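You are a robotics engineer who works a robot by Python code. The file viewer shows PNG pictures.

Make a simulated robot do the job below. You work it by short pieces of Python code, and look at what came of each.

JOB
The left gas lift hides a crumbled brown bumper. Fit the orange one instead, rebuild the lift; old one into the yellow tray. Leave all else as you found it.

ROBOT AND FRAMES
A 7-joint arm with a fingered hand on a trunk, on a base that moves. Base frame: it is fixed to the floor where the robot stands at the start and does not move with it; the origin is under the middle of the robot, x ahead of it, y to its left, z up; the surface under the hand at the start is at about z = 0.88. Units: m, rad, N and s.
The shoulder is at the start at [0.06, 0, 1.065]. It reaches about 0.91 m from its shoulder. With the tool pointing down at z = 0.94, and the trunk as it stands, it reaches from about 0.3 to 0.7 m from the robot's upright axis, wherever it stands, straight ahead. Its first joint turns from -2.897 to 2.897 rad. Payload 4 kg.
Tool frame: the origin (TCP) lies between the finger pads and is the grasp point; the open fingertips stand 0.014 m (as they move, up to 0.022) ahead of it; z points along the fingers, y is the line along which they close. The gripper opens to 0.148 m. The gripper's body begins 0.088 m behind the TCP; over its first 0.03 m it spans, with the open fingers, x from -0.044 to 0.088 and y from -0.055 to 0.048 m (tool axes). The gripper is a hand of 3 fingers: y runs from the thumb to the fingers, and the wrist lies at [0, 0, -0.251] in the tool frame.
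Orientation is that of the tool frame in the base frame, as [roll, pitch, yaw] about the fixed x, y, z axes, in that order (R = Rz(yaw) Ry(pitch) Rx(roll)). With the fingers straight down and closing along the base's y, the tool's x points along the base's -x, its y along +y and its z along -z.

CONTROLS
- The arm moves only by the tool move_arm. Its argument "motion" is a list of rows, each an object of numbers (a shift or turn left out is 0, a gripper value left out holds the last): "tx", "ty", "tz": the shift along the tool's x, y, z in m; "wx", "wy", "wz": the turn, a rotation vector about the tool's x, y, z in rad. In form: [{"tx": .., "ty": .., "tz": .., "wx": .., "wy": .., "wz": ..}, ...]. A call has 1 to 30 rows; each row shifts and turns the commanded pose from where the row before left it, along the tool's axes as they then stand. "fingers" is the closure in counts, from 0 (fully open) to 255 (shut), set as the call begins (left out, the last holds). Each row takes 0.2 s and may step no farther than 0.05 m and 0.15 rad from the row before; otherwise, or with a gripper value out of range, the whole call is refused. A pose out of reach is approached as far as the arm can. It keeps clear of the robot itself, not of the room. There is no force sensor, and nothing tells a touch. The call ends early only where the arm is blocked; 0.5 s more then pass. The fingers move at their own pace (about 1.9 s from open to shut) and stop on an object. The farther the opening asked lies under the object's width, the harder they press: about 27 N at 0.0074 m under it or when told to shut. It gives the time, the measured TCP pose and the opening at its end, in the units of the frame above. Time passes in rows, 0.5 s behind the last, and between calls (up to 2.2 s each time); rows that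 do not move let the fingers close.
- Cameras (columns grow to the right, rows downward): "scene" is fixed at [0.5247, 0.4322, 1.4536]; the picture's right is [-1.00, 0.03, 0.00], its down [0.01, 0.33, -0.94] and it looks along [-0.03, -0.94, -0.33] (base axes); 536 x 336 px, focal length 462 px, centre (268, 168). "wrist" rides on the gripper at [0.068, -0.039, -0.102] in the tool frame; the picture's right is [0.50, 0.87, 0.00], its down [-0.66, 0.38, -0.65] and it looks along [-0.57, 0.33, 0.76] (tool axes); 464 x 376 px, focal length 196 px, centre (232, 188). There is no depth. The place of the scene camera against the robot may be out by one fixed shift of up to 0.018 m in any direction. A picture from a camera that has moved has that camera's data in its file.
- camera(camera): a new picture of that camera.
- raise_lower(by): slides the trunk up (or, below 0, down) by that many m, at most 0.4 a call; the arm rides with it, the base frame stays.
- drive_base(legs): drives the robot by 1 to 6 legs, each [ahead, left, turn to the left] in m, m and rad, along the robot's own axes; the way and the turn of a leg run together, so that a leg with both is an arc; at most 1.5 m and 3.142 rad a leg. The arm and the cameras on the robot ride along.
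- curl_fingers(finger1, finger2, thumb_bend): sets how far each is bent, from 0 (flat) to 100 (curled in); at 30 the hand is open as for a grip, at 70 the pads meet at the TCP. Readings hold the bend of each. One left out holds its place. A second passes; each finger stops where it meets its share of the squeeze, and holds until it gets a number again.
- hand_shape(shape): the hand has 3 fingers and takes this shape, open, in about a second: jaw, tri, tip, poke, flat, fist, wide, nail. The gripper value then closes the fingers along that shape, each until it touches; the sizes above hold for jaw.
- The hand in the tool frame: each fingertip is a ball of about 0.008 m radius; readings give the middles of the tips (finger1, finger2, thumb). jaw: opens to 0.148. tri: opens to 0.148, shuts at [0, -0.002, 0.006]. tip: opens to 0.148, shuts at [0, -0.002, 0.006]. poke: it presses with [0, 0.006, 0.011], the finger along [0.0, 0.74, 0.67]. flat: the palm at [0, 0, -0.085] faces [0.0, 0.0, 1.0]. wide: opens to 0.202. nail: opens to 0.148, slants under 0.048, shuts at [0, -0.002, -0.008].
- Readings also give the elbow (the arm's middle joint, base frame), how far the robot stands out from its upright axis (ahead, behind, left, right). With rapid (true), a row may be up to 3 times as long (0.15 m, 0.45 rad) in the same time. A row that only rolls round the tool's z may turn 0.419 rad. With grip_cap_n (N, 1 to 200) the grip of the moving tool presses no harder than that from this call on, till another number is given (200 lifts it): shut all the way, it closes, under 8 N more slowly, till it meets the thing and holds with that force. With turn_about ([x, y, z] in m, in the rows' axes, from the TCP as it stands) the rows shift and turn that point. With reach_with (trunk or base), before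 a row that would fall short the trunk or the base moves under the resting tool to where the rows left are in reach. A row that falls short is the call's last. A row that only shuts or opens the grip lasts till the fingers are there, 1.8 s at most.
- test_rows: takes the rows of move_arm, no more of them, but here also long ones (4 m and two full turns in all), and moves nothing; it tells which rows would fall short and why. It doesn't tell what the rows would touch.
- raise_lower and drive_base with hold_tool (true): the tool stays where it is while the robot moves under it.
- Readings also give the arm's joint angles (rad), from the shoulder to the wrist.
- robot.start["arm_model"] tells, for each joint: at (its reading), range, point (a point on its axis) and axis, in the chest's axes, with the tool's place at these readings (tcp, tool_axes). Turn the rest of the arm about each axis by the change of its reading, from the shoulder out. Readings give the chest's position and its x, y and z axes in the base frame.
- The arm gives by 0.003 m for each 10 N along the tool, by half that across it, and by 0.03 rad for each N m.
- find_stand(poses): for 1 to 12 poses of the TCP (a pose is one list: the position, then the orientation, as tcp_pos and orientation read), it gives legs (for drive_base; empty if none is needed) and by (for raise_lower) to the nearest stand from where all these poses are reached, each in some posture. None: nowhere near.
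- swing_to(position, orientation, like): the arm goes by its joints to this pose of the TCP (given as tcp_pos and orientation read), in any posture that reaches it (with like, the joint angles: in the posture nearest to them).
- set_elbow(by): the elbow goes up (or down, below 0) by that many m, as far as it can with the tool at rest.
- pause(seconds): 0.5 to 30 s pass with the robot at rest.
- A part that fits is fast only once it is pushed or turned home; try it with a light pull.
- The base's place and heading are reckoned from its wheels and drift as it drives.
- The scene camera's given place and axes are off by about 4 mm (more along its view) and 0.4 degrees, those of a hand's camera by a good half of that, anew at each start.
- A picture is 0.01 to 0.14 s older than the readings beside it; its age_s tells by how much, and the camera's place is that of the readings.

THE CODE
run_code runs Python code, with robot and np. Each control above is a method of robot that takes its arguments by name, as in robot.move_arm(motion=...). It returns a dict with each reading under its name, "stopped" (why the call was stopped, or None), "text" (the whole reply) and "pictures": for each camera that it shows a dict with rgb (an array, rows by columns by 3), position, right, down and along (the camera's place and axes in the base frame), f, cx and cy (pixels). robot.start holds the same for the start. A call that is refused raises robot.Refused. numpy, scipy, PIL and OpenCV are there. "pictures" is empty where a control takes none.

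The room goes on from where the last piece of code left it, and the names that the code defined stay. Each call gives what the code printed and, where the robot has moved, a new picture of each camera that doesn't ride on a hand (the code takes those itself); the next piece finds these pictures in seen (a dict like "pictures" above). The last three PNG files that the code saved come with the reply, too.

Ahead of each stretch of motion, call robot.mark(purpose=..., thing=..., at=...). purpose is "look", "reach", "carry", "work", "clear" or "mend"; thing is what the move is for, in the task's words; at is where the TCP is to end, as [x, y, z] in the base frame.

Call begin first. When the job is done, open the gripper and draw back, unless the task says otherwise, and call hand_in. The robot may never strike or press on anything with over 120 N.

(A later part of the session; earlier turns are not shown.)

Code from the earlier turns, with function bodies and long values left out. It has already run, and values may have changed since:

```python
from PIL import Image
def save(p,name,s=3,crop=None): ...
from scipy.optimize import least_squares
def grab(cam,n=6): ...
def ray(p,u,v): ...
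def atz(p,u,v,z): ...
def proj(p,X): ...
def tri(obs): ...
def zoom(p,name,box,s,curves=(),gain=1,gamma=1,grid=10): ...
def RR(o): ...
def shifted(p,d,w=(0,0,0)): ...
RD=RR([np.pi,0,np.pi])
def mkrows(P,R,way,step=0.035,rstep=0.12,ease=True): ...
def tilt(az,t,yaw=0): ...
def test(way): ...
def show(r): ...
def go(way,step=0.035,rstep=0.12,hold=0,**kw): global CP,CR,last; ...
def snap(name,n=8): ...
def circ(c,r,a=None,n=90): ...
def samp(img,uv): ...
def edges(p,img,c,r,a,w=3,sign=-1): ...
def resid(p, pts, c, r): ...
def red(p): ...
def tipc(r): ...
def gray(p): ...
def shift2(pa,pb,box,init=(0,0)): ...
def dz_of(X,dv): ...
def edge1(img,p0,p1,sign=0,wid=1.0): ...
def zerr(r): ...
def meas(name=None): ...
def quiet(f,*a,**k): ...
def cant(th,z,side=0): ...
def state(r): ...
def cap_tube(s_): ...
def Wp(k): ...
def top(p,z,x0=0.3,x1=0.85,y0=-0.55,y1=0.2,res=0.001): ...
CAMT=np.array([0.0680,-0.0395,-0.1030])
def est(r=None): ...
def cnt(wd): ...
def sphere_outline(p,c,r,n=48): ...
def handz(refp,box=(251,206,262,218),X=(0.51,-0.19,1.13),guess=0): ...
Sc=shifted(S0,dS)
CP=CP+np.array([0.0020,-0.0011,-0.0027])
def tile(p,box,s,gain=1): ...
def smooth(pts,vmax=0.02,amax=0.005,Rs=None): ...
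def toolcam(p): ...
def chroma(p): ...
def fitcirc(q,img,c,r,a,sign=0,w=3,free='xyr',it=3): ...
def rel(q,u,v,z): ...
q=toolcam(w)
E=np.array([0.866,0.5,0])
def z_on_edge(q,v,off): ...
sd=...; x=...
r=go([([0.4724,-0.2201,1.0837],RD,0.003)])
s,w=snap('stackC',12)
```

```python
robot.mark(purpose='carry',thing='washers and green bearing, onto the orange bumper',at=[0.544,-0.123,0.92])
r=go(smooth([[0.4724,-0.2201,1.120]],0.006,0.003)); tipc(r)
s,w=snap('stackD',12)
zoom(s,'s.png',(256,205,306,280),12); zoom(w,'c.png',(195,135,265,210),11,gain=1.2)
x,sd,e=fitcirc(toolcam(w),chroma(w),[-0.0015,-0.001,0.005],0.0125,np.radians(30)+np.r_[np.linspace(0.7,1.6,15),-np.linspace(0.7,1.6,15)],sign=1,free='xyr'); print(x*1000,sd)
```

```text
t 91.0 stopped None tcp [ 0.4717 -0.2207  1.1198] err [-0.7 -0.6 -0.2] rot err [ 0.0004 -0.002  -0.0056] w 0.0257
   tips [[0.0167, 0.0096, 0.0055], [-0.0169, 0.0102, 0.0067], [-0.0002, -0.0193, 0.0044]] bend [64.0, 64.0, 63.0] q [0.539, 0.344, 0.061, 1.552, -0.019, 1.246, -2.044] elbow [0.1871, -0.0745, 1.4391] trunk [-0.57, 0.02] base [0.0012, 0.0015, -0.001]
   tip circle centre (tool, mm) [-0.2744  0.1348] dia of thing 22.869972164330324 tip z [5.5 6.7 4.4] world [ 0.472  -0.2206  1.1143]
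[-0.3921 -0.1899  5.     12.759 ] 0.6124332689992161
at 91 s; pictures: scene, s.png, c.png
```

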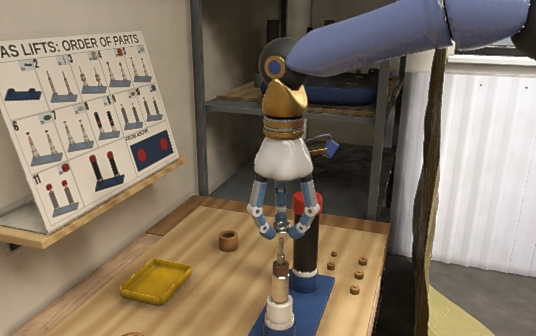

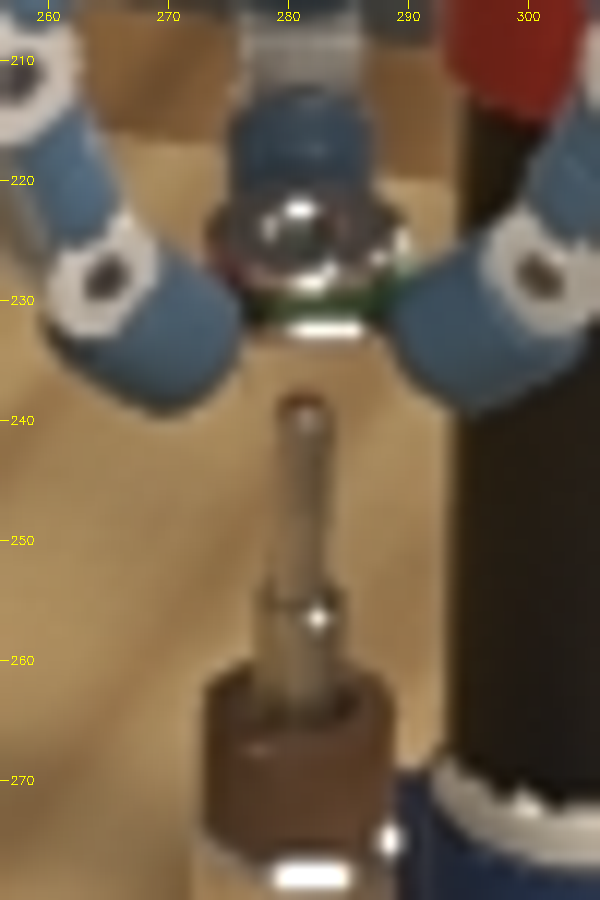

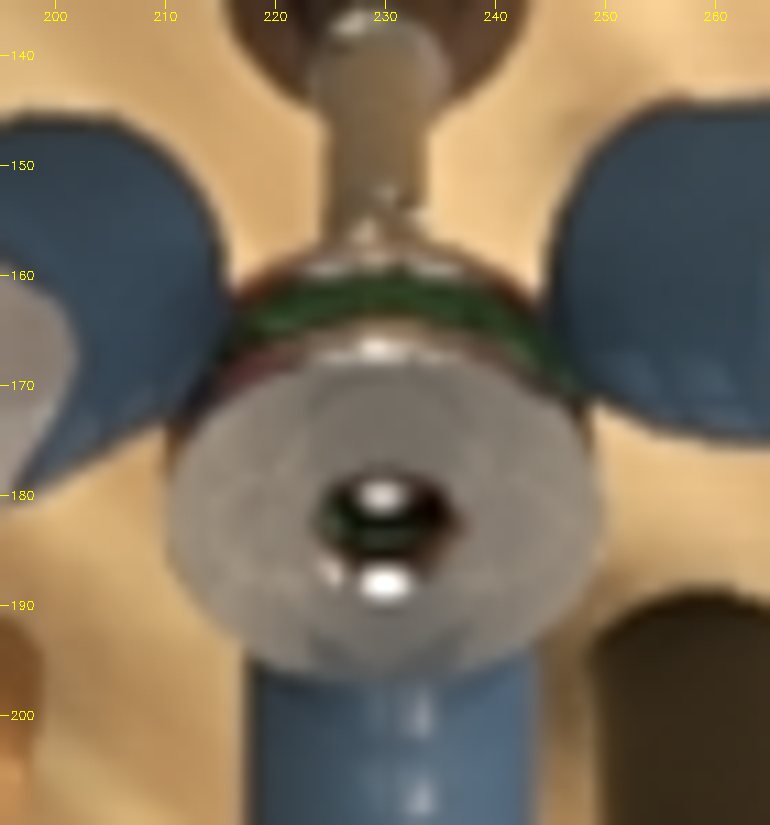

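```python
r=go(smooth([[0.50,-0.183,1.122],[0.538,-0.131,1.07],[0.544,-0.123,1.0]],0.018,0.004)); print((est()-CP)*1000)
s,wA=snap('overO1',12); wA['est']=est()
r=go(smooth([[0.544,-0.123,0.948]],0.012,0.004)); tipc(r); print((est()-CP)*1000)
s,w=snap('overO2',12); w['est']=est()
zoom(wA,'c.png',(190,80,270,210),7); zoom(w,'w.png',(195,115,265,210),11)
```

```text
t 94.3 stopped None tcp [ 0.5424 -0.1221  0.9993] err [-1.6  0.9 -0.7] rot err [ 0.0004 -0.     -0.0056] w 0.0256
   tips [[0.0168, 0.0103, 0.0057], [-0.0175, 0.0105, 0.0048], [-0.0002, -0.0193, 0.0044]] bend [64.0, 64.0, 63.0] q [0.332, 0.562, 0.113, 1.604, -0.07, 0.981, -1.763] elbow [0.2619, -0.0641, 1.4007] trunk [-0.57, 0.02] base [0.0012, 0.0015, -0.001]
[-1.4   0.6  -0.45]
t 96.0 stopped None tcp [ 0.5426 -0.1224  0.948 ] err [-1.4  0.6  0. ] rot err [ 0.0004 -0.     -0.0056] w 0.0256
   tips [[0.0168, 0.0103, 0.0057], [-0.0175, 0.0105, 0.0048], [-0.0002, -0.0193, 0.0044]] bend [64.0, 64.0, 63.0] q [0.328, 0.641, 0.11, 1.648, -0.084, 0.859, -1.752] elbow [0.2784, -0.0708, 1.3835] trunk [-0.57, 0.02] base [0.0012, 0.0015, -0.001]
   tip circle centre (tool, mm) [-0.4077  0.5011] dia of thing 23.604289565704185 tip z [5.7 4.8 4.4] world [ 0.543  -0.1219  0.943 ]
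[-1.35  0.8  -0.15]
at 96 s; pictures: scene, c.png, w.png
```

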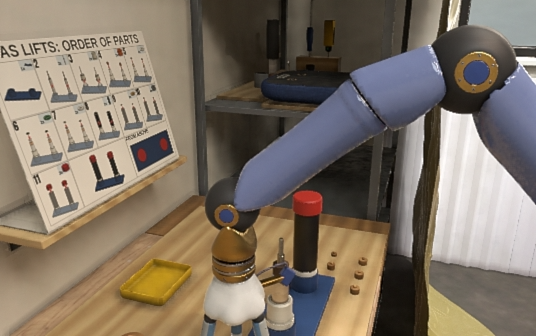

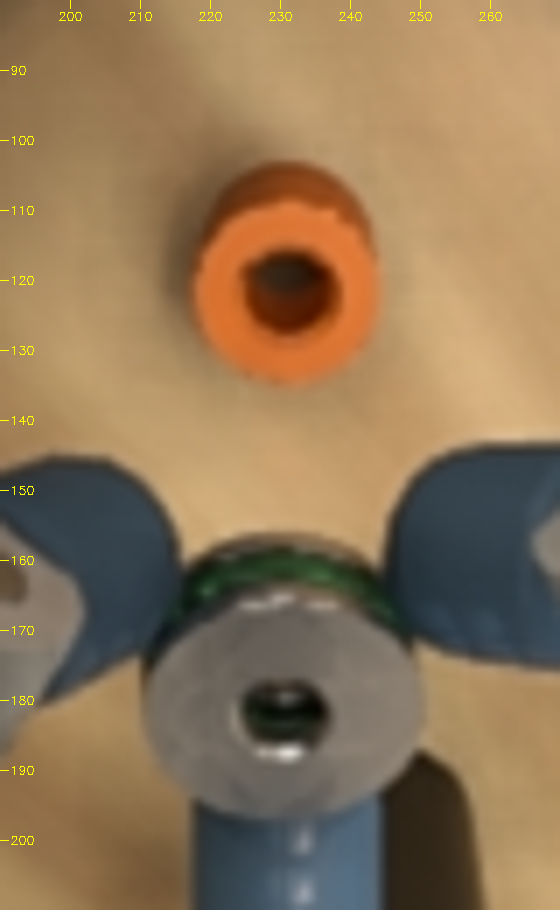

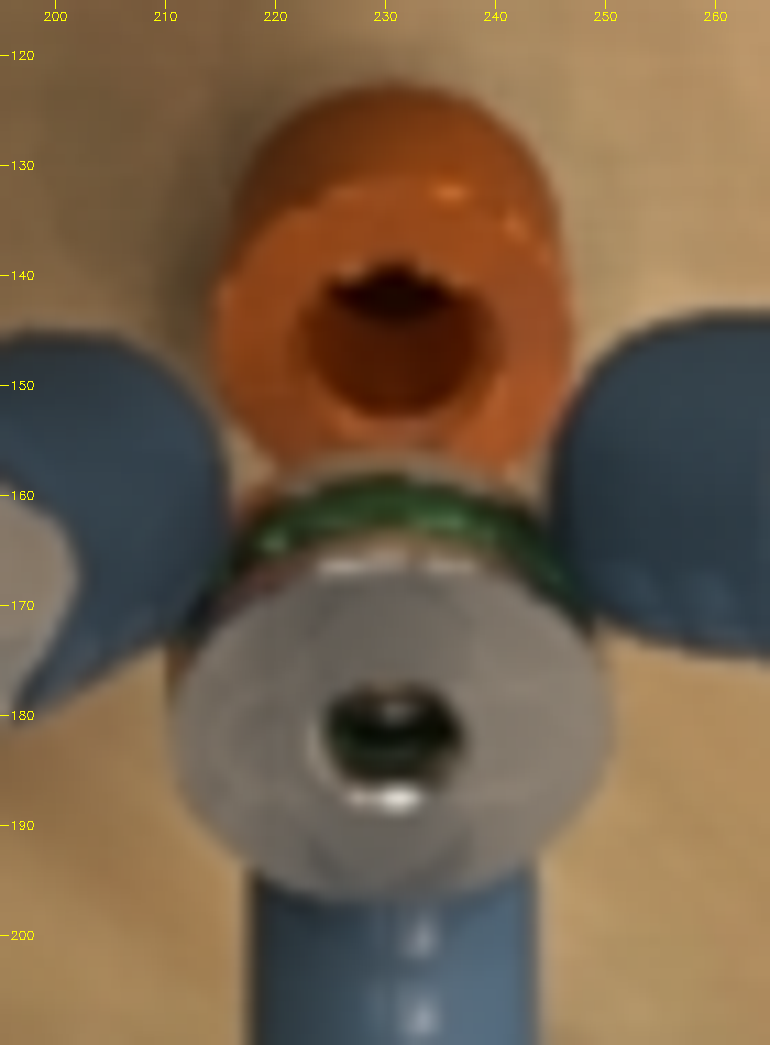

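```python
def estp(p):
    rd=p['read']; return 0.5*(np.array(rd['tcp_pos'])+p['position']-p['CR']@CAMT)
def worldcam(p,pos=None):
    q=toolcam(p); q['position']=q['position']+(estp(p) if pos is None else pos); return q
def org(p): a=p['rgb']; return (a[...,0]-a[...,1])/(a[...,0]+10)*200
c=np.array([0.544,-0.122,0.911]); rr=0.0125; cb=0.889
views=[('overO1',np.linspace(-1.5,1.5,30),np.linspace(-1.3,1.3,24)),('overO2',np.r_[np.linspace(1.0,1.5,8),-np.linspace(1.0,1.5,8)],np.linspace(-1.3,1.3,24)),('carry1',np.linspace(-1.4,1.4,30),np.linspace(-1.2,1.2,24)),('capleft',np.linspace(-0.2,1.3,20),np.linspace(-1.2,1.2,24))]
for it in range(3):
    Es=[]
    for k,a1,a2 in views:
        q=worldcam(Wp(k)); d=c-q['position']; az=np.arctan2(d[1],d[0]); im=org(q)
        Es.append((q,edges(q,im,c,rr,az+a1,4 if it==0 else 2.5,-1)[0],edges(q,im,[c[0],c[1],cb],rr,az+np.pi+a2,4 if it==0 else 2.5,-1)[0]))
    def f(x):
        o=[]
        for i,(q,e1,e2) in enumerate(Es):
            d=x[5+3*i:8+3*i]; o+=[resid(q,e1,x[:3]+d,x[3])/0.3,resid(q,e2,np.r_[x[:2],x[4]]+d,x[3])/0.3,d/0.0005*3]
        return np.concatenate(o)
    res=least_squares(f,np.r_[c,rr,cb,np.zeros(12)],x_scale=0.001); x=res.x; c,rr,cb=x[:3],x[3],x[4]; print(x[:5],np.std(res.fun),x[5:]*1000)
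print('rel to hand now',(c+x[8:11]-estp(Wp('overO2')))*1000)
q=toolcam(w)
for z in (0.003,0.005):
    x2,sd,e=fitcirc(q,chroma(w),[-0.001,-0.0005,z],0.0127,np.radians(30)+np.r_[np.linspace(0.7,1.6,15),-np.linspace(0.7,1.6,15)],sign=1,free='xyr'); print(x2*1000,sd)
```

```text
[ 0.5422 -0.1222  0.9106  0.0136  0.8919] 3.131418284262668 [-0.797  -0.3706 -0.9042 -0.581  -0.3054  1.1409  0.7646  0.5021 -0.0488
  0.6134  0.1739 -0.1879]
[ 0.5423 -0.1222  0.91    0.0135  0.8914] 2.545059730541282 [-0.7462 -0.3061 -0.7274 -0.7434 -0.1806  0.603   0.774   0.4038  0.1101
  0.7156  0.0829  0.0143]
[ 0.5424 -0.1222  0.9095  0.0137  0.8917] 2.301569386263813 [-0.7653 -0.2687 -0.7482 -0.7197 -0.2193  0.72    0.7655  0.3736  0.1074
  0.7194  0.1145 -0.0793]
rel to hand now [ -0.9385  -0.2093 -37.6366]
[ 0.5268  0.5753  3.     13.041 ] 0.5485823392897139
[-0.8639 -0.2066  5.     12.7625] 0.5650888649755863
at 96 s; pictures: none, as the robot has not moved
```

```python
OX,OY=0.5436,-0.1232
r=go(smooth([[OX,OY,0.9245]],0.008,0.003)); tipc(r); print(est(),(est()-CP)*1000)
s,w=snap('overO3',16)
zoom(w,'w.png',(200,125,260,205),13,gain=1.5)
```

```text
t 97.4 stopped None tcp [ 0.5436 -0.124   0.9254] err [ 0.  -0.8  0.9] rot err [ 0.0004 -0.     -0.0056] w 0.0259
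   tips [[0.0172, 0.0088, 0.0057], [-0.0175, 0.0105, 0.0048], [-0.0002, -0.0193, 0.0044]] bend [64.0, 64.0, 63.0] q [0.33, 0.681, 0.106, 1.66, -0.091, 0.806, -1.751] elbow [0.2895, -0.0753, 1.3715] trunk [-0.57, 0.02] base [0.0012, 0.0015, -0.001]
   tip circle centre (tool, mm) [-0.6038  0.3872] dia of thing 23.382733003614405 tip z [5.7 4.8 4.4] world [ 0.5442 -0.1236  0.9204]
[ 0.5429 -0.1233  0.9248] [-0.7 -0.1  0.3]
at 97 s; pictures: scene, w.png
```

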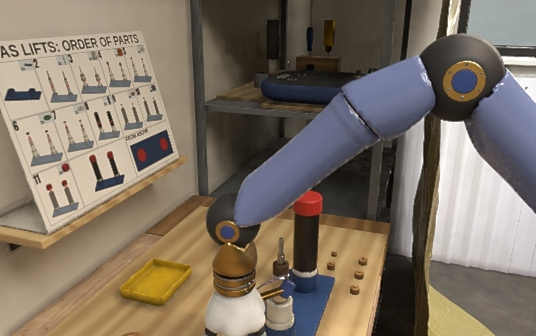

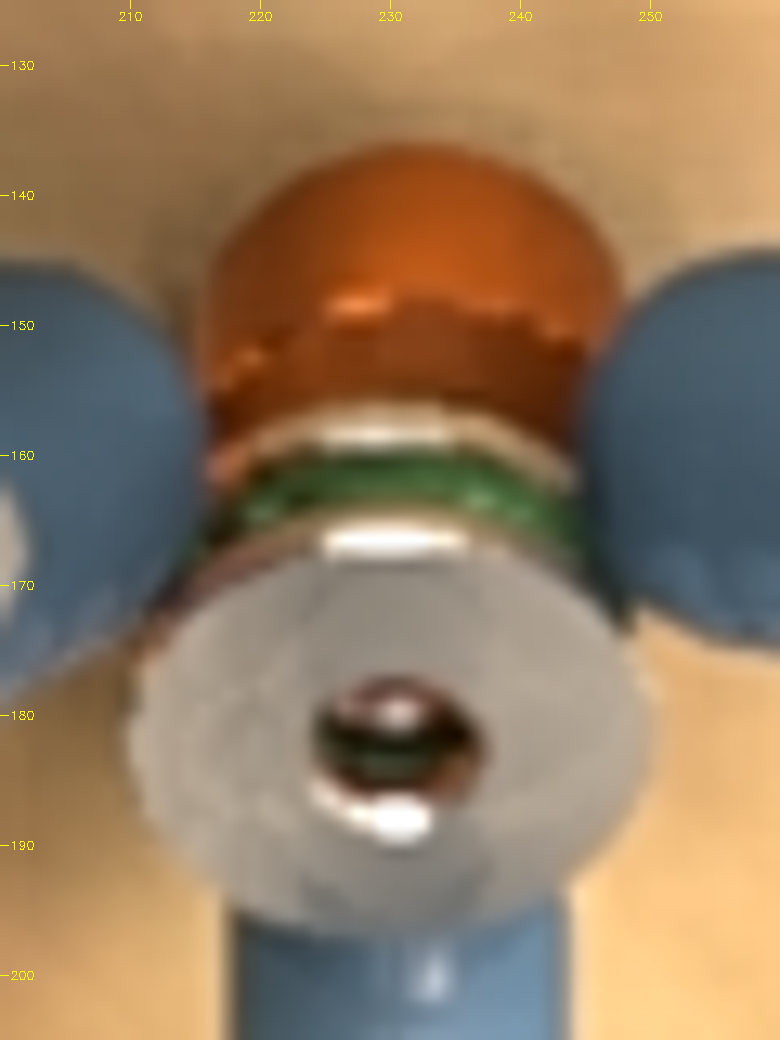

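```python
OX,OY=0.5414,-0.1231
r=go([([OX,OY,0.9225],RD,0.002)]); tipc(r); print(est(),(est()-CP)*1000)
s,w=snap('overO4',16)
zoom(w,'w.png',(200,125,260,205),13,gain=1.5)
```

```text
t 98.3 stopped None tcp [ 0.5402 -0.1223  0.9231] err [-1.2  0.8  0.6] rot err [ 0.0004 -0.     -0.0056] w 0.0259
   tips [[0.0172, 0.0088, 0.0057], [-0.0175, 0.0105, 0.0048], [-0.0002, -0.0193, 0.0044]] bend [64.0, 64.0, 63.0] q [0.33, 0.679, 0.106, 1.672, -0.091, 0.796, -1.751] elbow [0.2895, -0.0753, 1.3715] trunk [-0.57, 0.02] base [0.0012, 0.0015, -0.001]
   tip circle centre (tool, mm) [-0.6038  0.3872] dia of thing 23.382733003614405 tip z [5.7 4.8 4.4] world [ 0.5408 -0.1219  0.9181]
[ 0.5406 -0.1225  0.9234] [-0.8  0.6  0.9]
at 98 s; pictures: scene, w.png
```

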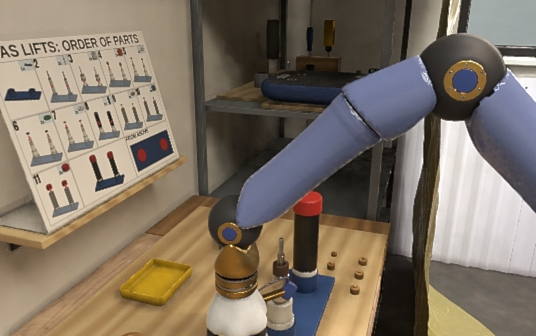

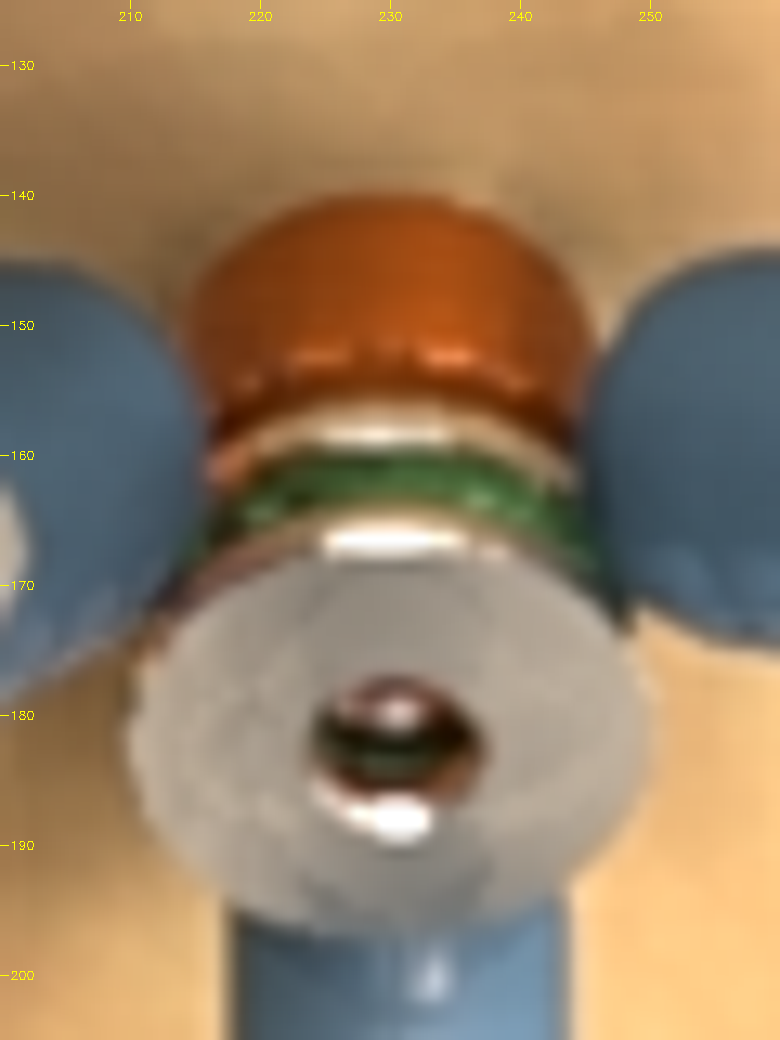

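```python
ims=[tile(w,(205,132,255,200),7,1.5)]; wref=w
def marks(w_):
    return 'bumper low edge %.2f'%edge1(org(w_),(230,134),(230,148),1,3)[1], 'bumper mid u %.2f'%((edge1(org(w_),(212,146),(226,146),1,1)[0]+edge1(org(w_),(234,146),(248,146),-1,1)[0])/2), 'stack shift',shift2(wref,w_,(214,172,246,199)).round(2)
print(marks(w))
for z in (0.9203,0.9183):
    r=quiet(go,[([OX,OY,z],RD,0.002)]); w=grab('wrist',12); print(z,est(),marks(w)); ims.append(tile(w,(205,132,255,200),7,1.5))
tipc(r)
Image.fromarray(np.hstack(ims)).save('c.png')
s,w=snap('overO5',16)
zoom(w,'w.png',(200,125,260,205),13,gain=1.5)
```

```text
('bumper low edge 140.05', 'bumper mid u 229.68', 'stack shift', array([ 0., -0.]))
0.9203 [ 0.5413 -0.1222  0.921 ] ('bumper low edge 140.25', 'bumper mid u 229.57', 'stack shift', array([-0.52,  0.41]))
0.9183 [ 0.541  -0.1224  0.918 ] ('bumper low edge 141.55', 'bumper mid u 229.65', 'stack shift', array([-0.09,  0.28]))
   tip circle centre (tool, mm) [-0.1791  0.1243] dia of thing 22.84852353742449 tip z [5.7 6.5 4.4] world [ 0.5411 -0.1224  0.9126]
at 100 s; pictures: scene, c.png, w.png
```

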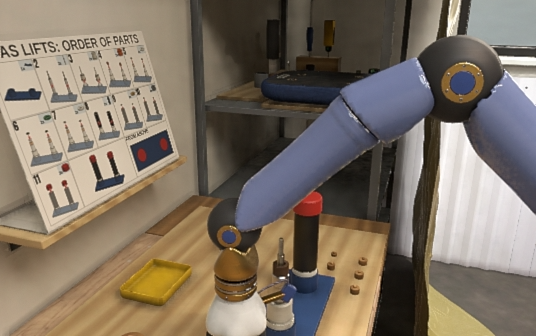

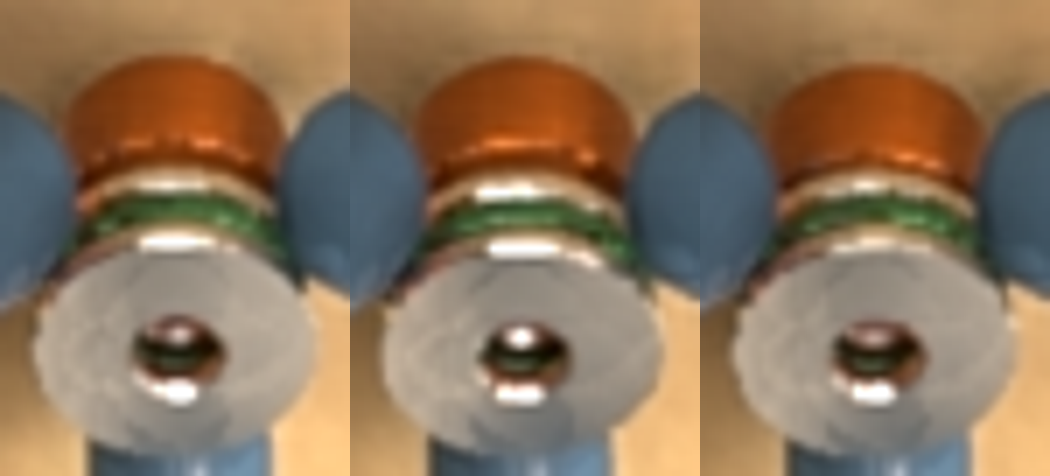

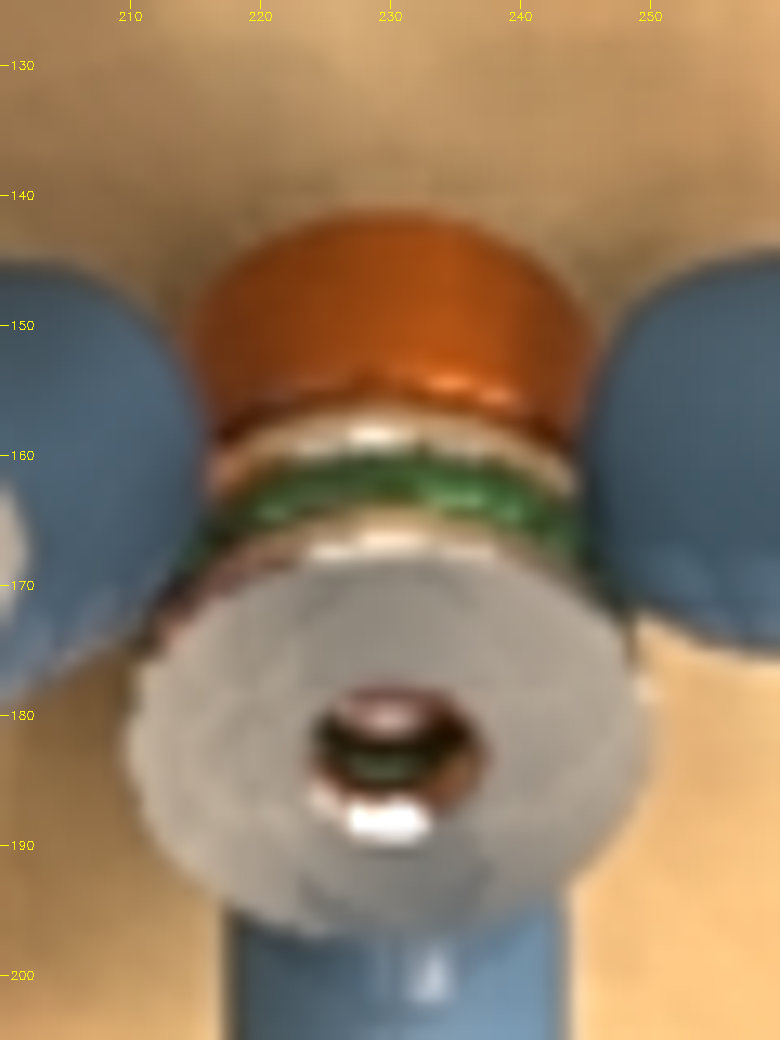

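```python
ims=[tile(w,(205,132,255,200),9,1.5)]
r=quiet(go,[([OX-0.0005,OY-0.0002,0.9168],RD,0.002)]); w=grab('wrist',12); print(est(),marks(w)); ims.append(tile(w,(205,132,255,200),9,1.5)); tipc(r)
Image.fromarray(np.hstack(ims)).save('c.png')
```

```text
[ 0.5402 -0.1233  0.918 ] ('bumper low edge 143.15', 'bumper mid u 230.70', 'stack shift', array([-0.1 ,  0.34]))
   tip circle centre (tool, mm) [-0.1836  0.127 ] dia of thing 22.854089148330544 tip z [5.7 4.4 4.4] world [ 0.5408 -0.1231  0.9129]
at 100 s; pictures: scene, c.png
```

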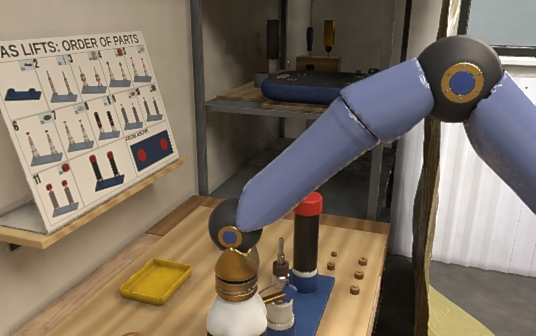

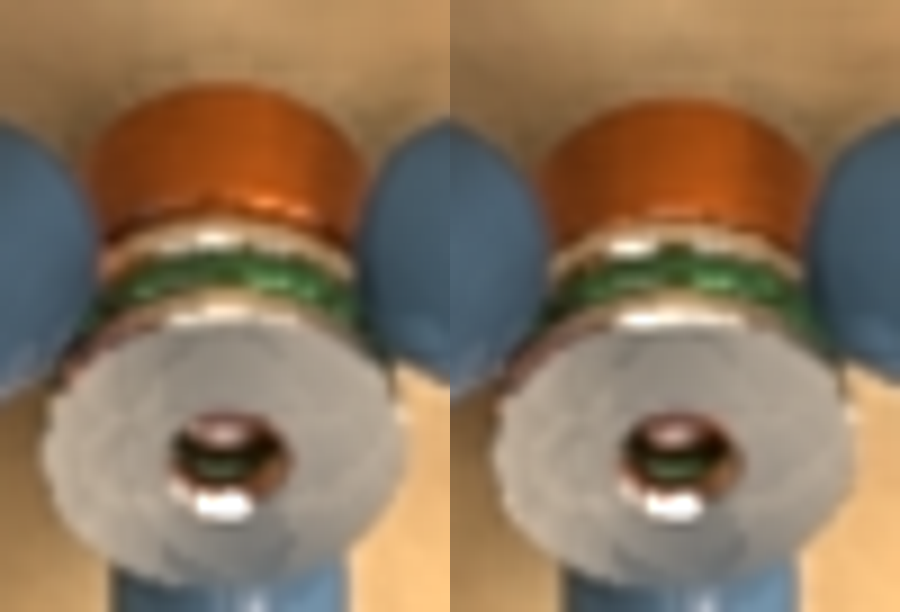

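```python
ims=[tile(w,(205,132,255,200),9,1.5)]
r=quiet(go,[([OX-0.0006,OY+0.0003,0.9157],RD,0.002)]); w=grab('wrist',12); print(est(),marks(w)); ims.append(tile(w,(205,132,255,200),9,1.5)); tipc(r)
Image.fromarray(np.hstack(ims)).save('c.png')
```

```text
[ 0.5406 -0.1217  0.9177] ('bumper low edge 142.90', 'bumper mid u 229.45', 'stack shift', array([-0.19,  0.33]))
   tip circle centre (tool, mm) [-0.1836  0.127 ] dia of thing 22.854089148330544 tip z [5.7 4.4 4.4] world [ 0.5403 -0.1213  0.9132]
at 101 s; pictures: scene, c.png
```

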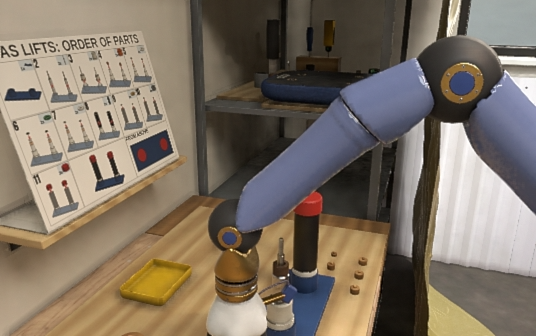

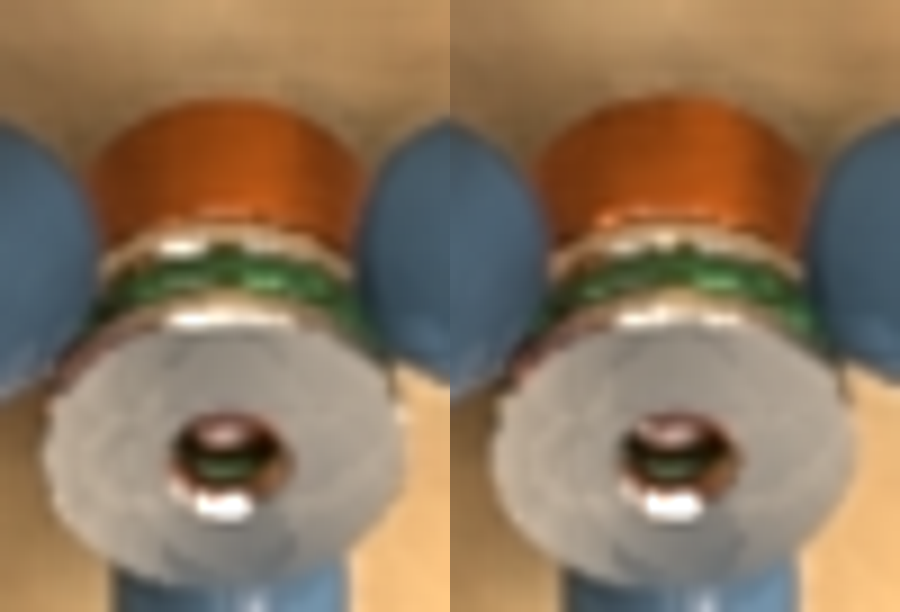

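```python
ims=[tile(w,(205,132,255,200),9,1.5)]
r=quiet(go,[([OX-0.0006,OY+0.0001,0.9142],RD,0.002)]); w=grab('wrist',12); print(est(),marks(w)); ims.append(tile(w,(205,132,255,200),9,1.5)); tipc(r)
Image.fromarray(np.hstack(ims)).save('c.png')
```

```text
[ 0.5407 -0.1219  0.9157] ('bumper low edge 143.25', 'bumper mid u 229.65', 'stack shift', array([-0.09,  0.78]))
   tip circle centre (tool, mm) [-0.1836  0.127 ] dia of thing 22.854089148330544 tip z [5.7 4.4 4.4] world [ 0.5411 -0.122   0.9117]
at 101 s; pictures: scene, c.png
```

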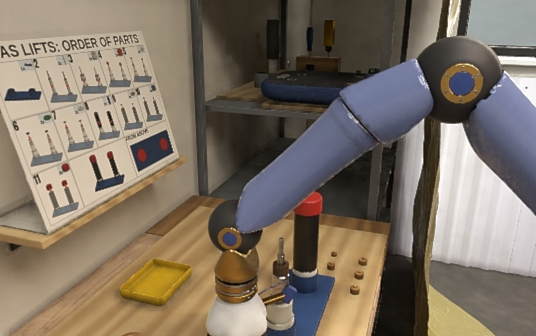

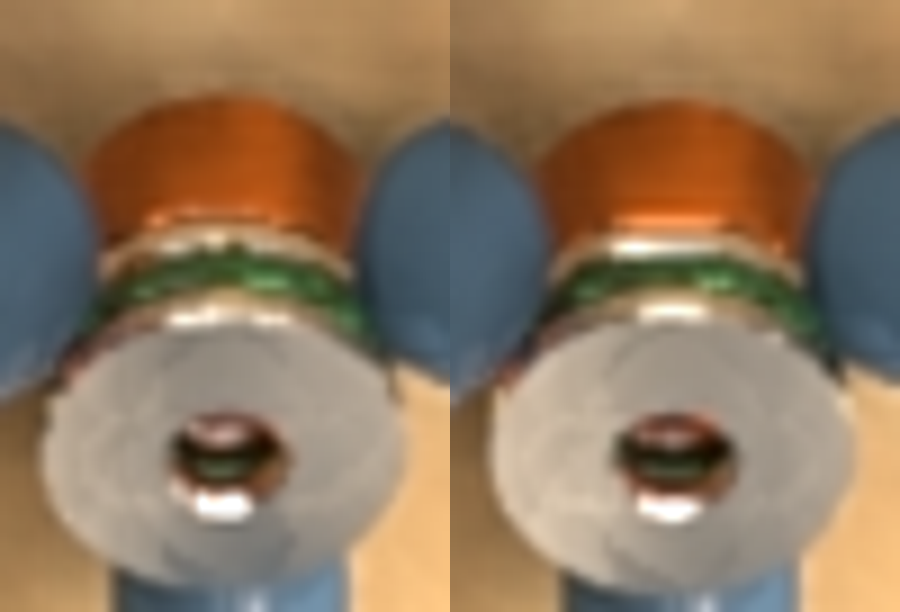

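```python
ORANGE=np.array([OX-0.0006,OY+0.0001,0.9142])
robot.mark(purpose='clear',thing='washers and green bearing',at=[0.541,-0.123,0.96])
r=go([],hold=3,fingers=cnt(0.044)); tipc(r)
s,w1=snap('stackset',12)
r=go(smooth([[ORANGE[0],ORANGE[1],0.965]],0.018,0.006))
s,w=snap('stackleft',12)
zoom(w1,'c.png',(200,125,260,205),11,gain=1.4); zoom(w,'w.png',(200,105,260,175),13,gain=1.2)
```

```text
t 102.7 stopped None tcp [ 0.5401 -0.122   0.9151] err [-0.7  1.   0.9] rot err [ 0.0004 -0.002  -0.0056] w 0.0452
   tips [[0.0272, 0.015, 0.0067], [-0.0258, 0.015, 0.0046], [0.0004, -0.0308, 0.0051]] bend [58.0, 58.0, 58.0] q [0.328, 0.693, 0.106, 1.674, -0.094, 0.78, -1.747] elbow [0.292, -0.0743, 1.3717] trunk [-0.57, 0.02] base [0.0012, 0.0015, -0.001]
   tip circle centre (tool, mm) [ 0.7    -0.2345] dia of thing 45.13394879193733 tip z [6.7 4.6 5.1] world [ 0.5394 -0.1222  0.9096]
t 104.2 stopped None tcp [ 0.5407 -0.1219  0.9656] err [-0.1  1.1  0.6] rot err [ 0.0004 -0.002  -0.0056] w 0.0452
   tips [[0.0272, 0.015, 0.0067], [-0.0258, 0.015, 0.0046], [0.0004, -0.0308, 0.0051]] bend [58.0, 58.0, 58.0] q [0.318, 0.604, 0.091, 1.646, -0.063, 0.894, -1.772] elbow [0.2703, -0.064, 1.3912] trunk [-0.57, 0.02] base [0.0012, 0.0015, -0.001]
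at 104 s; pictures: scene, c.png, w.png
```

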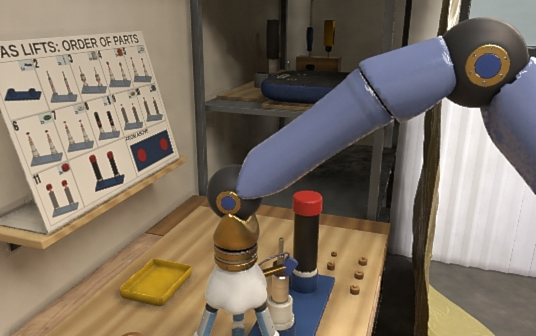

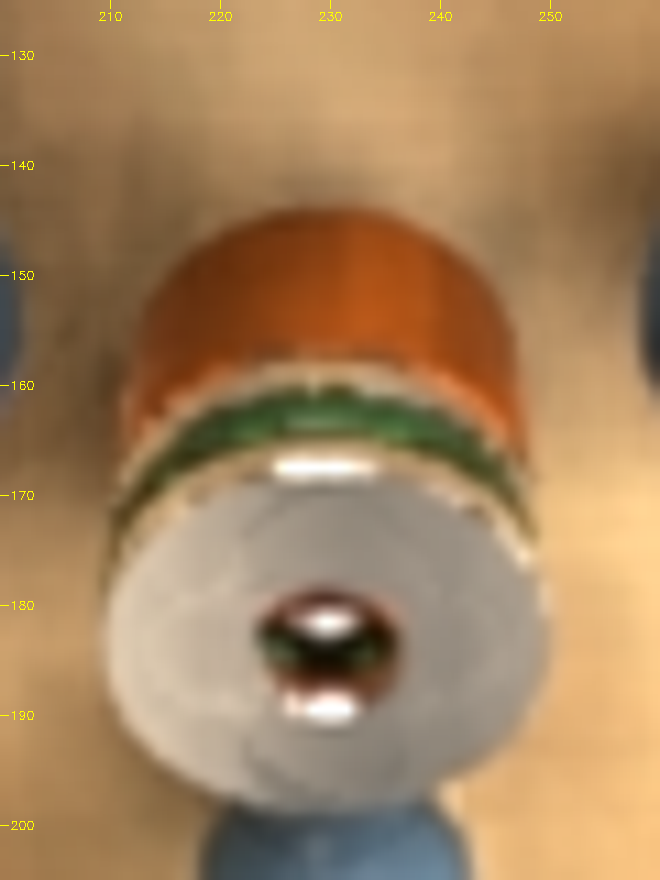

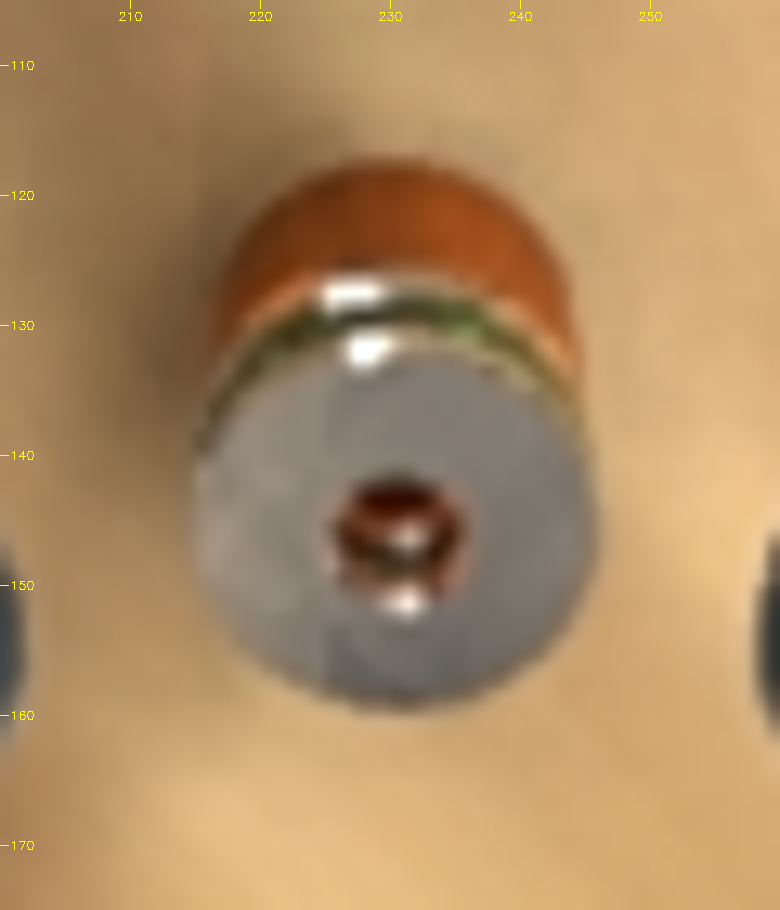

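```python
robot.mark(purpose='reach',thing='crumbled brown bumper',at=[0.4724,-0.2201,1.0535])
r=go(smooth([[0.538,-0.127,1.08],[0.505,-0.175,1.13],[0.474,-0.218,1.125],[0.4724,-0.2201,1.095],[0.4724,-0.2201,1.0535]],0.03,0.008)); tipc(r); print(est(),(est()-CP)*1000)
s,w=snap('preold',12)
zoom(s,'s.png',(256,230,306,290),16); zoom(w,'w.png',(195,135,265,225),10,gain=1.4)
```

```text
t 107.2 stopped None tcp [ 0.4717 -0.2193  1.0543] err [-0.7  0.8  0.8] rot err [ 0.0004 -0.     -0.0056] w 0.0452
   tips [[0.0272, 0.015, 0.0067], [-0.0258, 0.015, 0.0046], [0.0004, -0.0308, 0.0051]] bend [58.0, 58.0, 58.0] q [0.536, 0.403, 0.058, 1.674, -0.023, 1.066, -2.04] elbow [0.2032, -0.0834, 1.4275] trunk [-0.57, 0.02] base [0.0012, 0.0015, -0.001]
   tip circle centre (tool, mm) [ 0.7    -0.2345] dia of thing 45.13394879193733 tip z [6.7 4.6 5.1] world [ 0.471  -0.2195  1.0488]
[ 0.4714 -0.2189  1.0545] [-1.05  1.15  1.05]
at 107 s; pictures: scene, s.png, w.png
```

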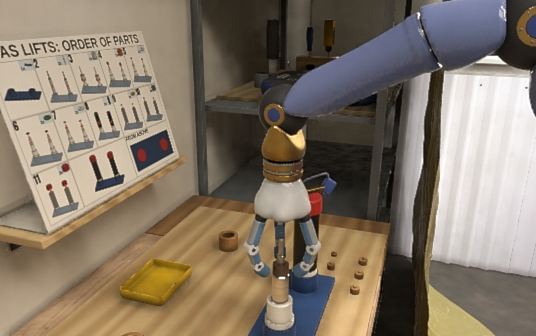

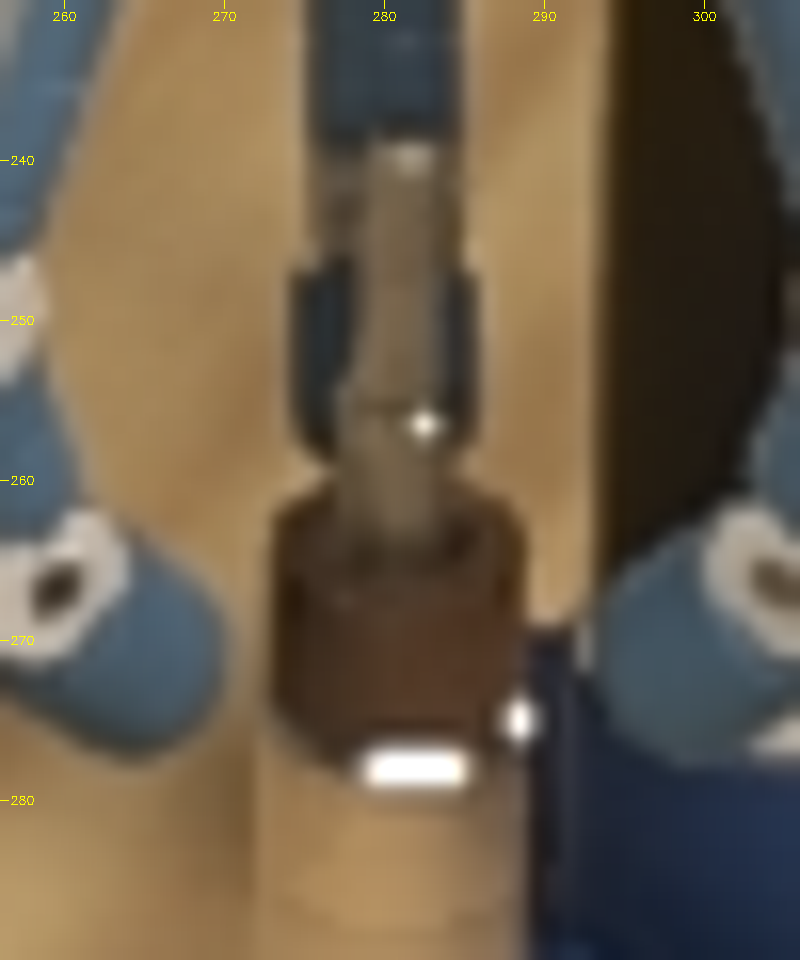

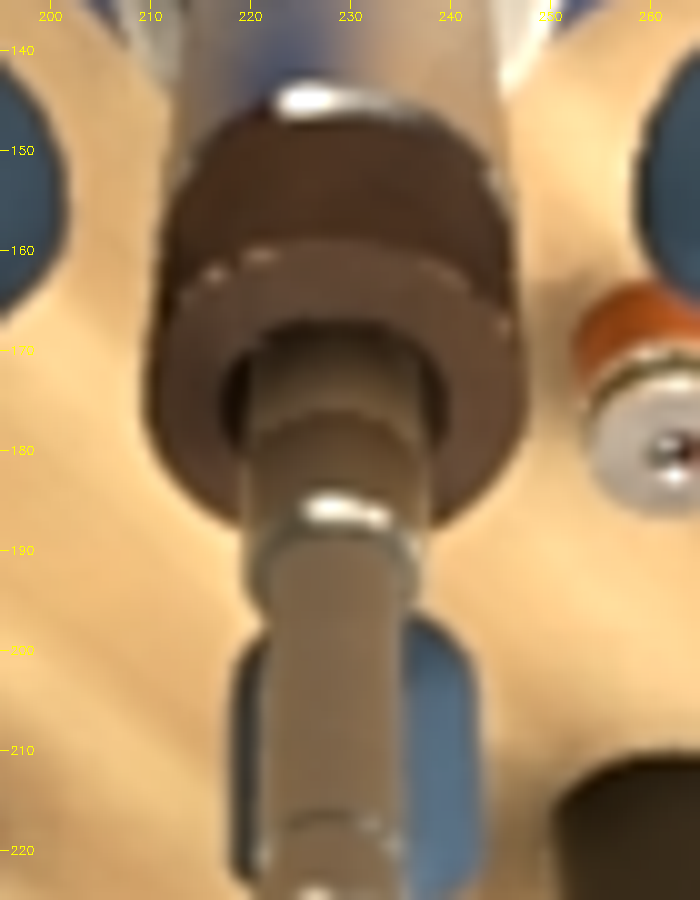

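```python
r=go([([0.4726,-0.2210,1.0495],RD,0.003)],hold=3,fingers=cnt(0.021),grip_cap_n=3); tipc(r); print(est())
s,w1=snap('oldgrip',10)
robot.mark(purpose='carry',thing='crumbled brown bumper, to the yellow tray',at=[0.71,-0.39,0.915])
r=go(smooth([[0.4726,-0.2210,1.068]],0.006,0.003)); tipc(r)
s,w=snap('oldup',10)
zoom(w1,'c.png',(195,135,265,225),8,gain=1.4); zoom(s,'s.png',(256,230,306,290),14); zoom(w,'w.png',(195,135,265,225),8,gain=1.4)
```

```text
t 108.4 stopped None tcp [ 0.4718 -0.2197  1.0499] err [-0.8  1.3  0.4] rot err [ 0.0004 -0.     -0.0056] w 0.0251
   tips [[0.0167, 0.0103, 0.0049], [-0.0169, 0.0102, 0.0047], [0.0002, -0.019, 0.0057]] bend [64.0, 64.0, 63.0] q [0.538, 0.408, 0.058, 1.679, -0.023, 1.054, -2.04] elbow [0.2048, -0.0837, 1.4319] trunk [-0.57, 0.02] base [0.0012, 0.0015, -0.001]
   tip circle centre (tool, mm) [-0.0708  0.4484] dia of thing 22.900608940015665 tip z [4.9 4.7 5.7] world [ 0.4719 -0.2192  1.0448]
[ 0.4717 -0.2198  1.0508]
t 109.7 stopped None tcp [ 0.4705 -0.2204  1.0684] err [-2.1  0.6  0.4] rot err [ 0.0004 -0.002  -0.0056] w 0.0251
   tips [[0.0167, 0.0103, 0.0049], [-0.0169, 0.0102, 0.0047], [0.0002, -0.019, 0.0057]] bend [64.0, 64.0, 63.0] q [0.539, 0.391, 0.058, 1.646, -0.023, 1.105, -2.044] elbow [0.1999, -0.079, 1.4336] trunk [-0.57, 0.02] base [0.0012, 0.0015, -0.001]
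   tip circle centre (tool, mm) [-0.0708  0.4484] dia of thing 22.900608940015665 tip z [4.9 4.7 5.7] world [ 0.4706 -0.2199  1.0633]
at 110 s; pictures: scene, c.png, s.png, w.png
```

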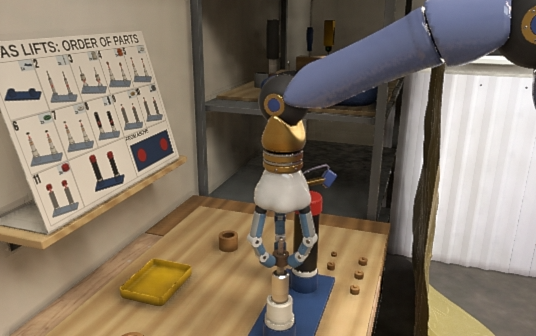

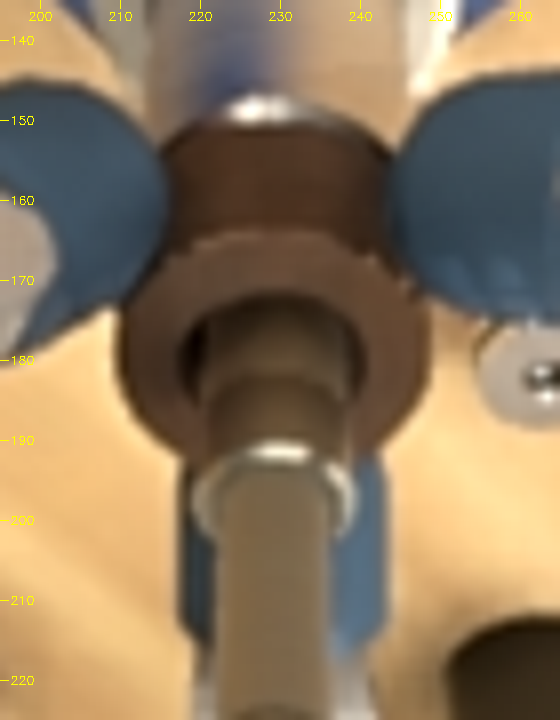

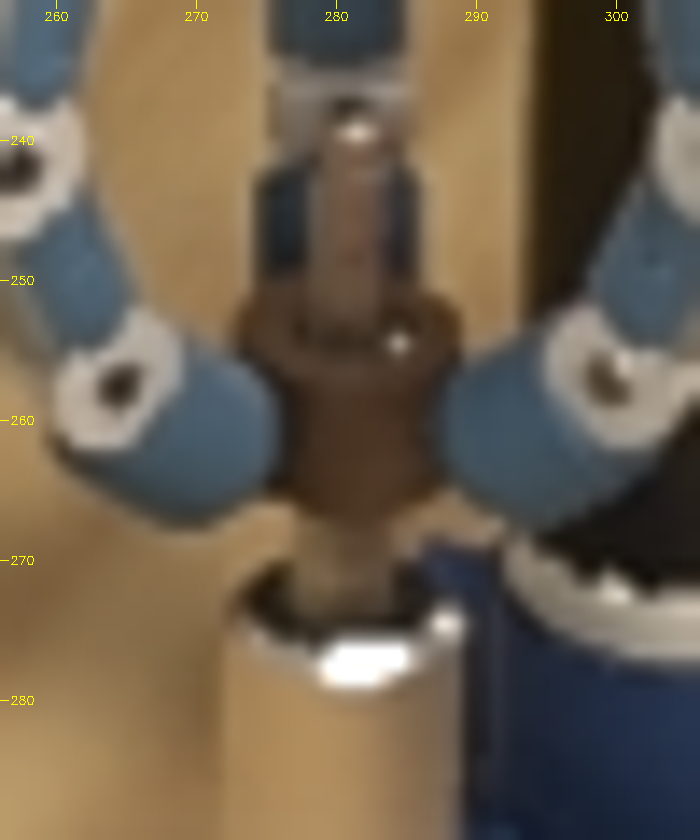

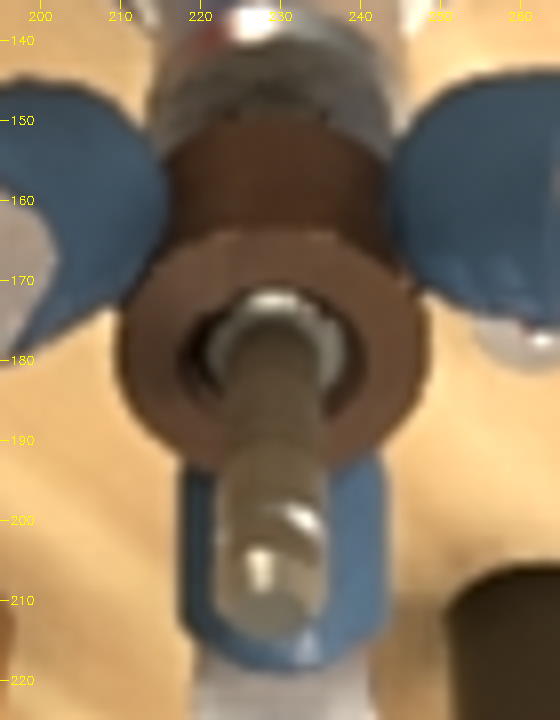

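```python
wc=worldcam(Wp('capoff')); wg=worldcam(Wp('capgrip'))
for n,o in dict(far_right=[(Sc,153,259),(wc,20.5,127.5),(wg,21.5,160.5)],near_right=[(Sc,191,266),(wc,38,96.5),(wg,41,127.5)],near_left=[(Sc,160.5,298),(wc,113.5,144.5)]).items(): print(n,tri(o))
cs=np.array([atz(Sc,u,v,0.912) for u,v in ((120.5,288),(153,259),(191,266),(160.5,297))]); print(cs,cs.mean(0))
TRAY=np.array([0.706,-0.396,0.918]); AZT=-0.55
pts=[[0.4726,-0.2210,1.128],[0.55,-0.27,1.12],[0.655,-0.358,1.03],[0.70,-0.392,0.955]]
Rs=[RD,tilt(AZT,0.15,-0.3),tilt(AZT,0.45,-0.85),tilt(AZT,0.55,-1.05)]
test(list(zip(pts,Rs))+[(TRAY,Rs[-1])])
```

```text
far_right (array([ 0.7382, -0.478 ,  0.9123]), [array([1.0458, 1.6277]), array([-1.223 ,  1.3253]), array([-1.0654,  0.2553])])
near_right (array([ 0.6511, -0.4433,  0.9163]), [array([0.3291, 0.7274]), array([-0.5145, -0.9609]), array([-0.6115,  1.55  ])])
near_left (array([ 0.691 , -0.3264,  0.9149]), [array([2.0811, 2.1329]), array([-2.0749,  2.1811])])
[[ 0.7839 -0.3737  0.912 ]
 [ 0.7421 -0.4856  0.912 ]
 [ 0.6534 -0.4534  0.912 ]
 [ 0.6979 -0.3408  0.912 ]] [ 0.7193 -0.4134  0.912 ]
every row is in reach
fingertips at the last pose, as now bent (base frame): [[0.709, -0.378, 0.908], [0.722, -0.405, 0.924], [0.693, -0.407, 0.908]]
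at 110 s; pictures: scene
```

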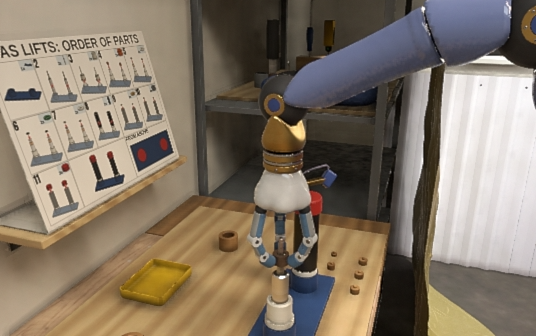

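```python
r=go(smooth([pts[0]],0.014,0.005))
r=go(smooth(pts[1:3]+[[0.685,-0.381,0.985]],0.028,0.007,Rs=Rs[1:3]+[tilt(AZT,0.52,-1.0)]),rstep=0.148); tipc(r)
def forearm_clear(r,X=np.array([0.472,-0.2205,1.099])):
    Wr=np.array(r['tcp_pos'])+RR(r['orientation'])@[0,0,-0.251]; El=np.array(r['elbow']); d=Wr-El; t=np.clip((X-El)@d/(d@d),0,1)
    print('wrist',Wr,'elbow',El,'axis distance to rod tip',np.linalg.norm(El+t*d-X))
forearm_clear(r)
s,w=snap('overtray',8); save(w,'w.png',2.5); zoom(s,'s.png',(100,90,400,336),4)
```

```text
t 111.5 stopped None tcp [ 0.4709 -0.2209  1.1268] err [-1.7  0.1 -1.2] rot err [ 0.0004 -0.     -0.0056] w 0.0247
   tips [[0.017, 0.0091, 0.0053], [-0.0169, 0.0102, 0.0047], [-0.0004, -0.0204, 0.0056]] bend [64.0, 64.0, 63.0] q [0.541, 0.342, 0.061, 1.529, -0.019, 1.271, -2.046] elbow [0.1882, -0.0754, 1.4387] trunk [-0.57, 0.02] base [0.0012, 0.0015, -0.001]
t 115.1 stopped None tcp [ 0.6856 -0.3811  0.9844] err [ 0.6 -0.1 -0.6] rot err [-0.0029  0.0009  0.0012] w 0.0248
   tips [[0.0171, 0.0104, 0.0057], [-0.0169, 0.0102, 0.0047], [-0.0001, -0.0187, 0.0062]] bend [64.0, 64.0, 63.0] q [0.49, 0.958, -0.115, 1.026, 0.141, 0.642, -1.196] elbow [0.3177, -0.1443, 1.2998] trunk [-0.57, 0.02] base [0.0012, 0.0015, -0.001]
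   tip circle centre (tool, mm) [0.156  0.7819] dia of thing 22.967074014044456 tip z [5.7 4.7 6.2] world [ 0.6885 -0.382   0.9797]
wrist [ 0.5794 -0.3154  1.2021] elbow [ 0.3177 -0.1443  1.2998] axis distance to rod tip 0.1422293809250246
at 115 s; pictures: scene, w.png, s.png
```

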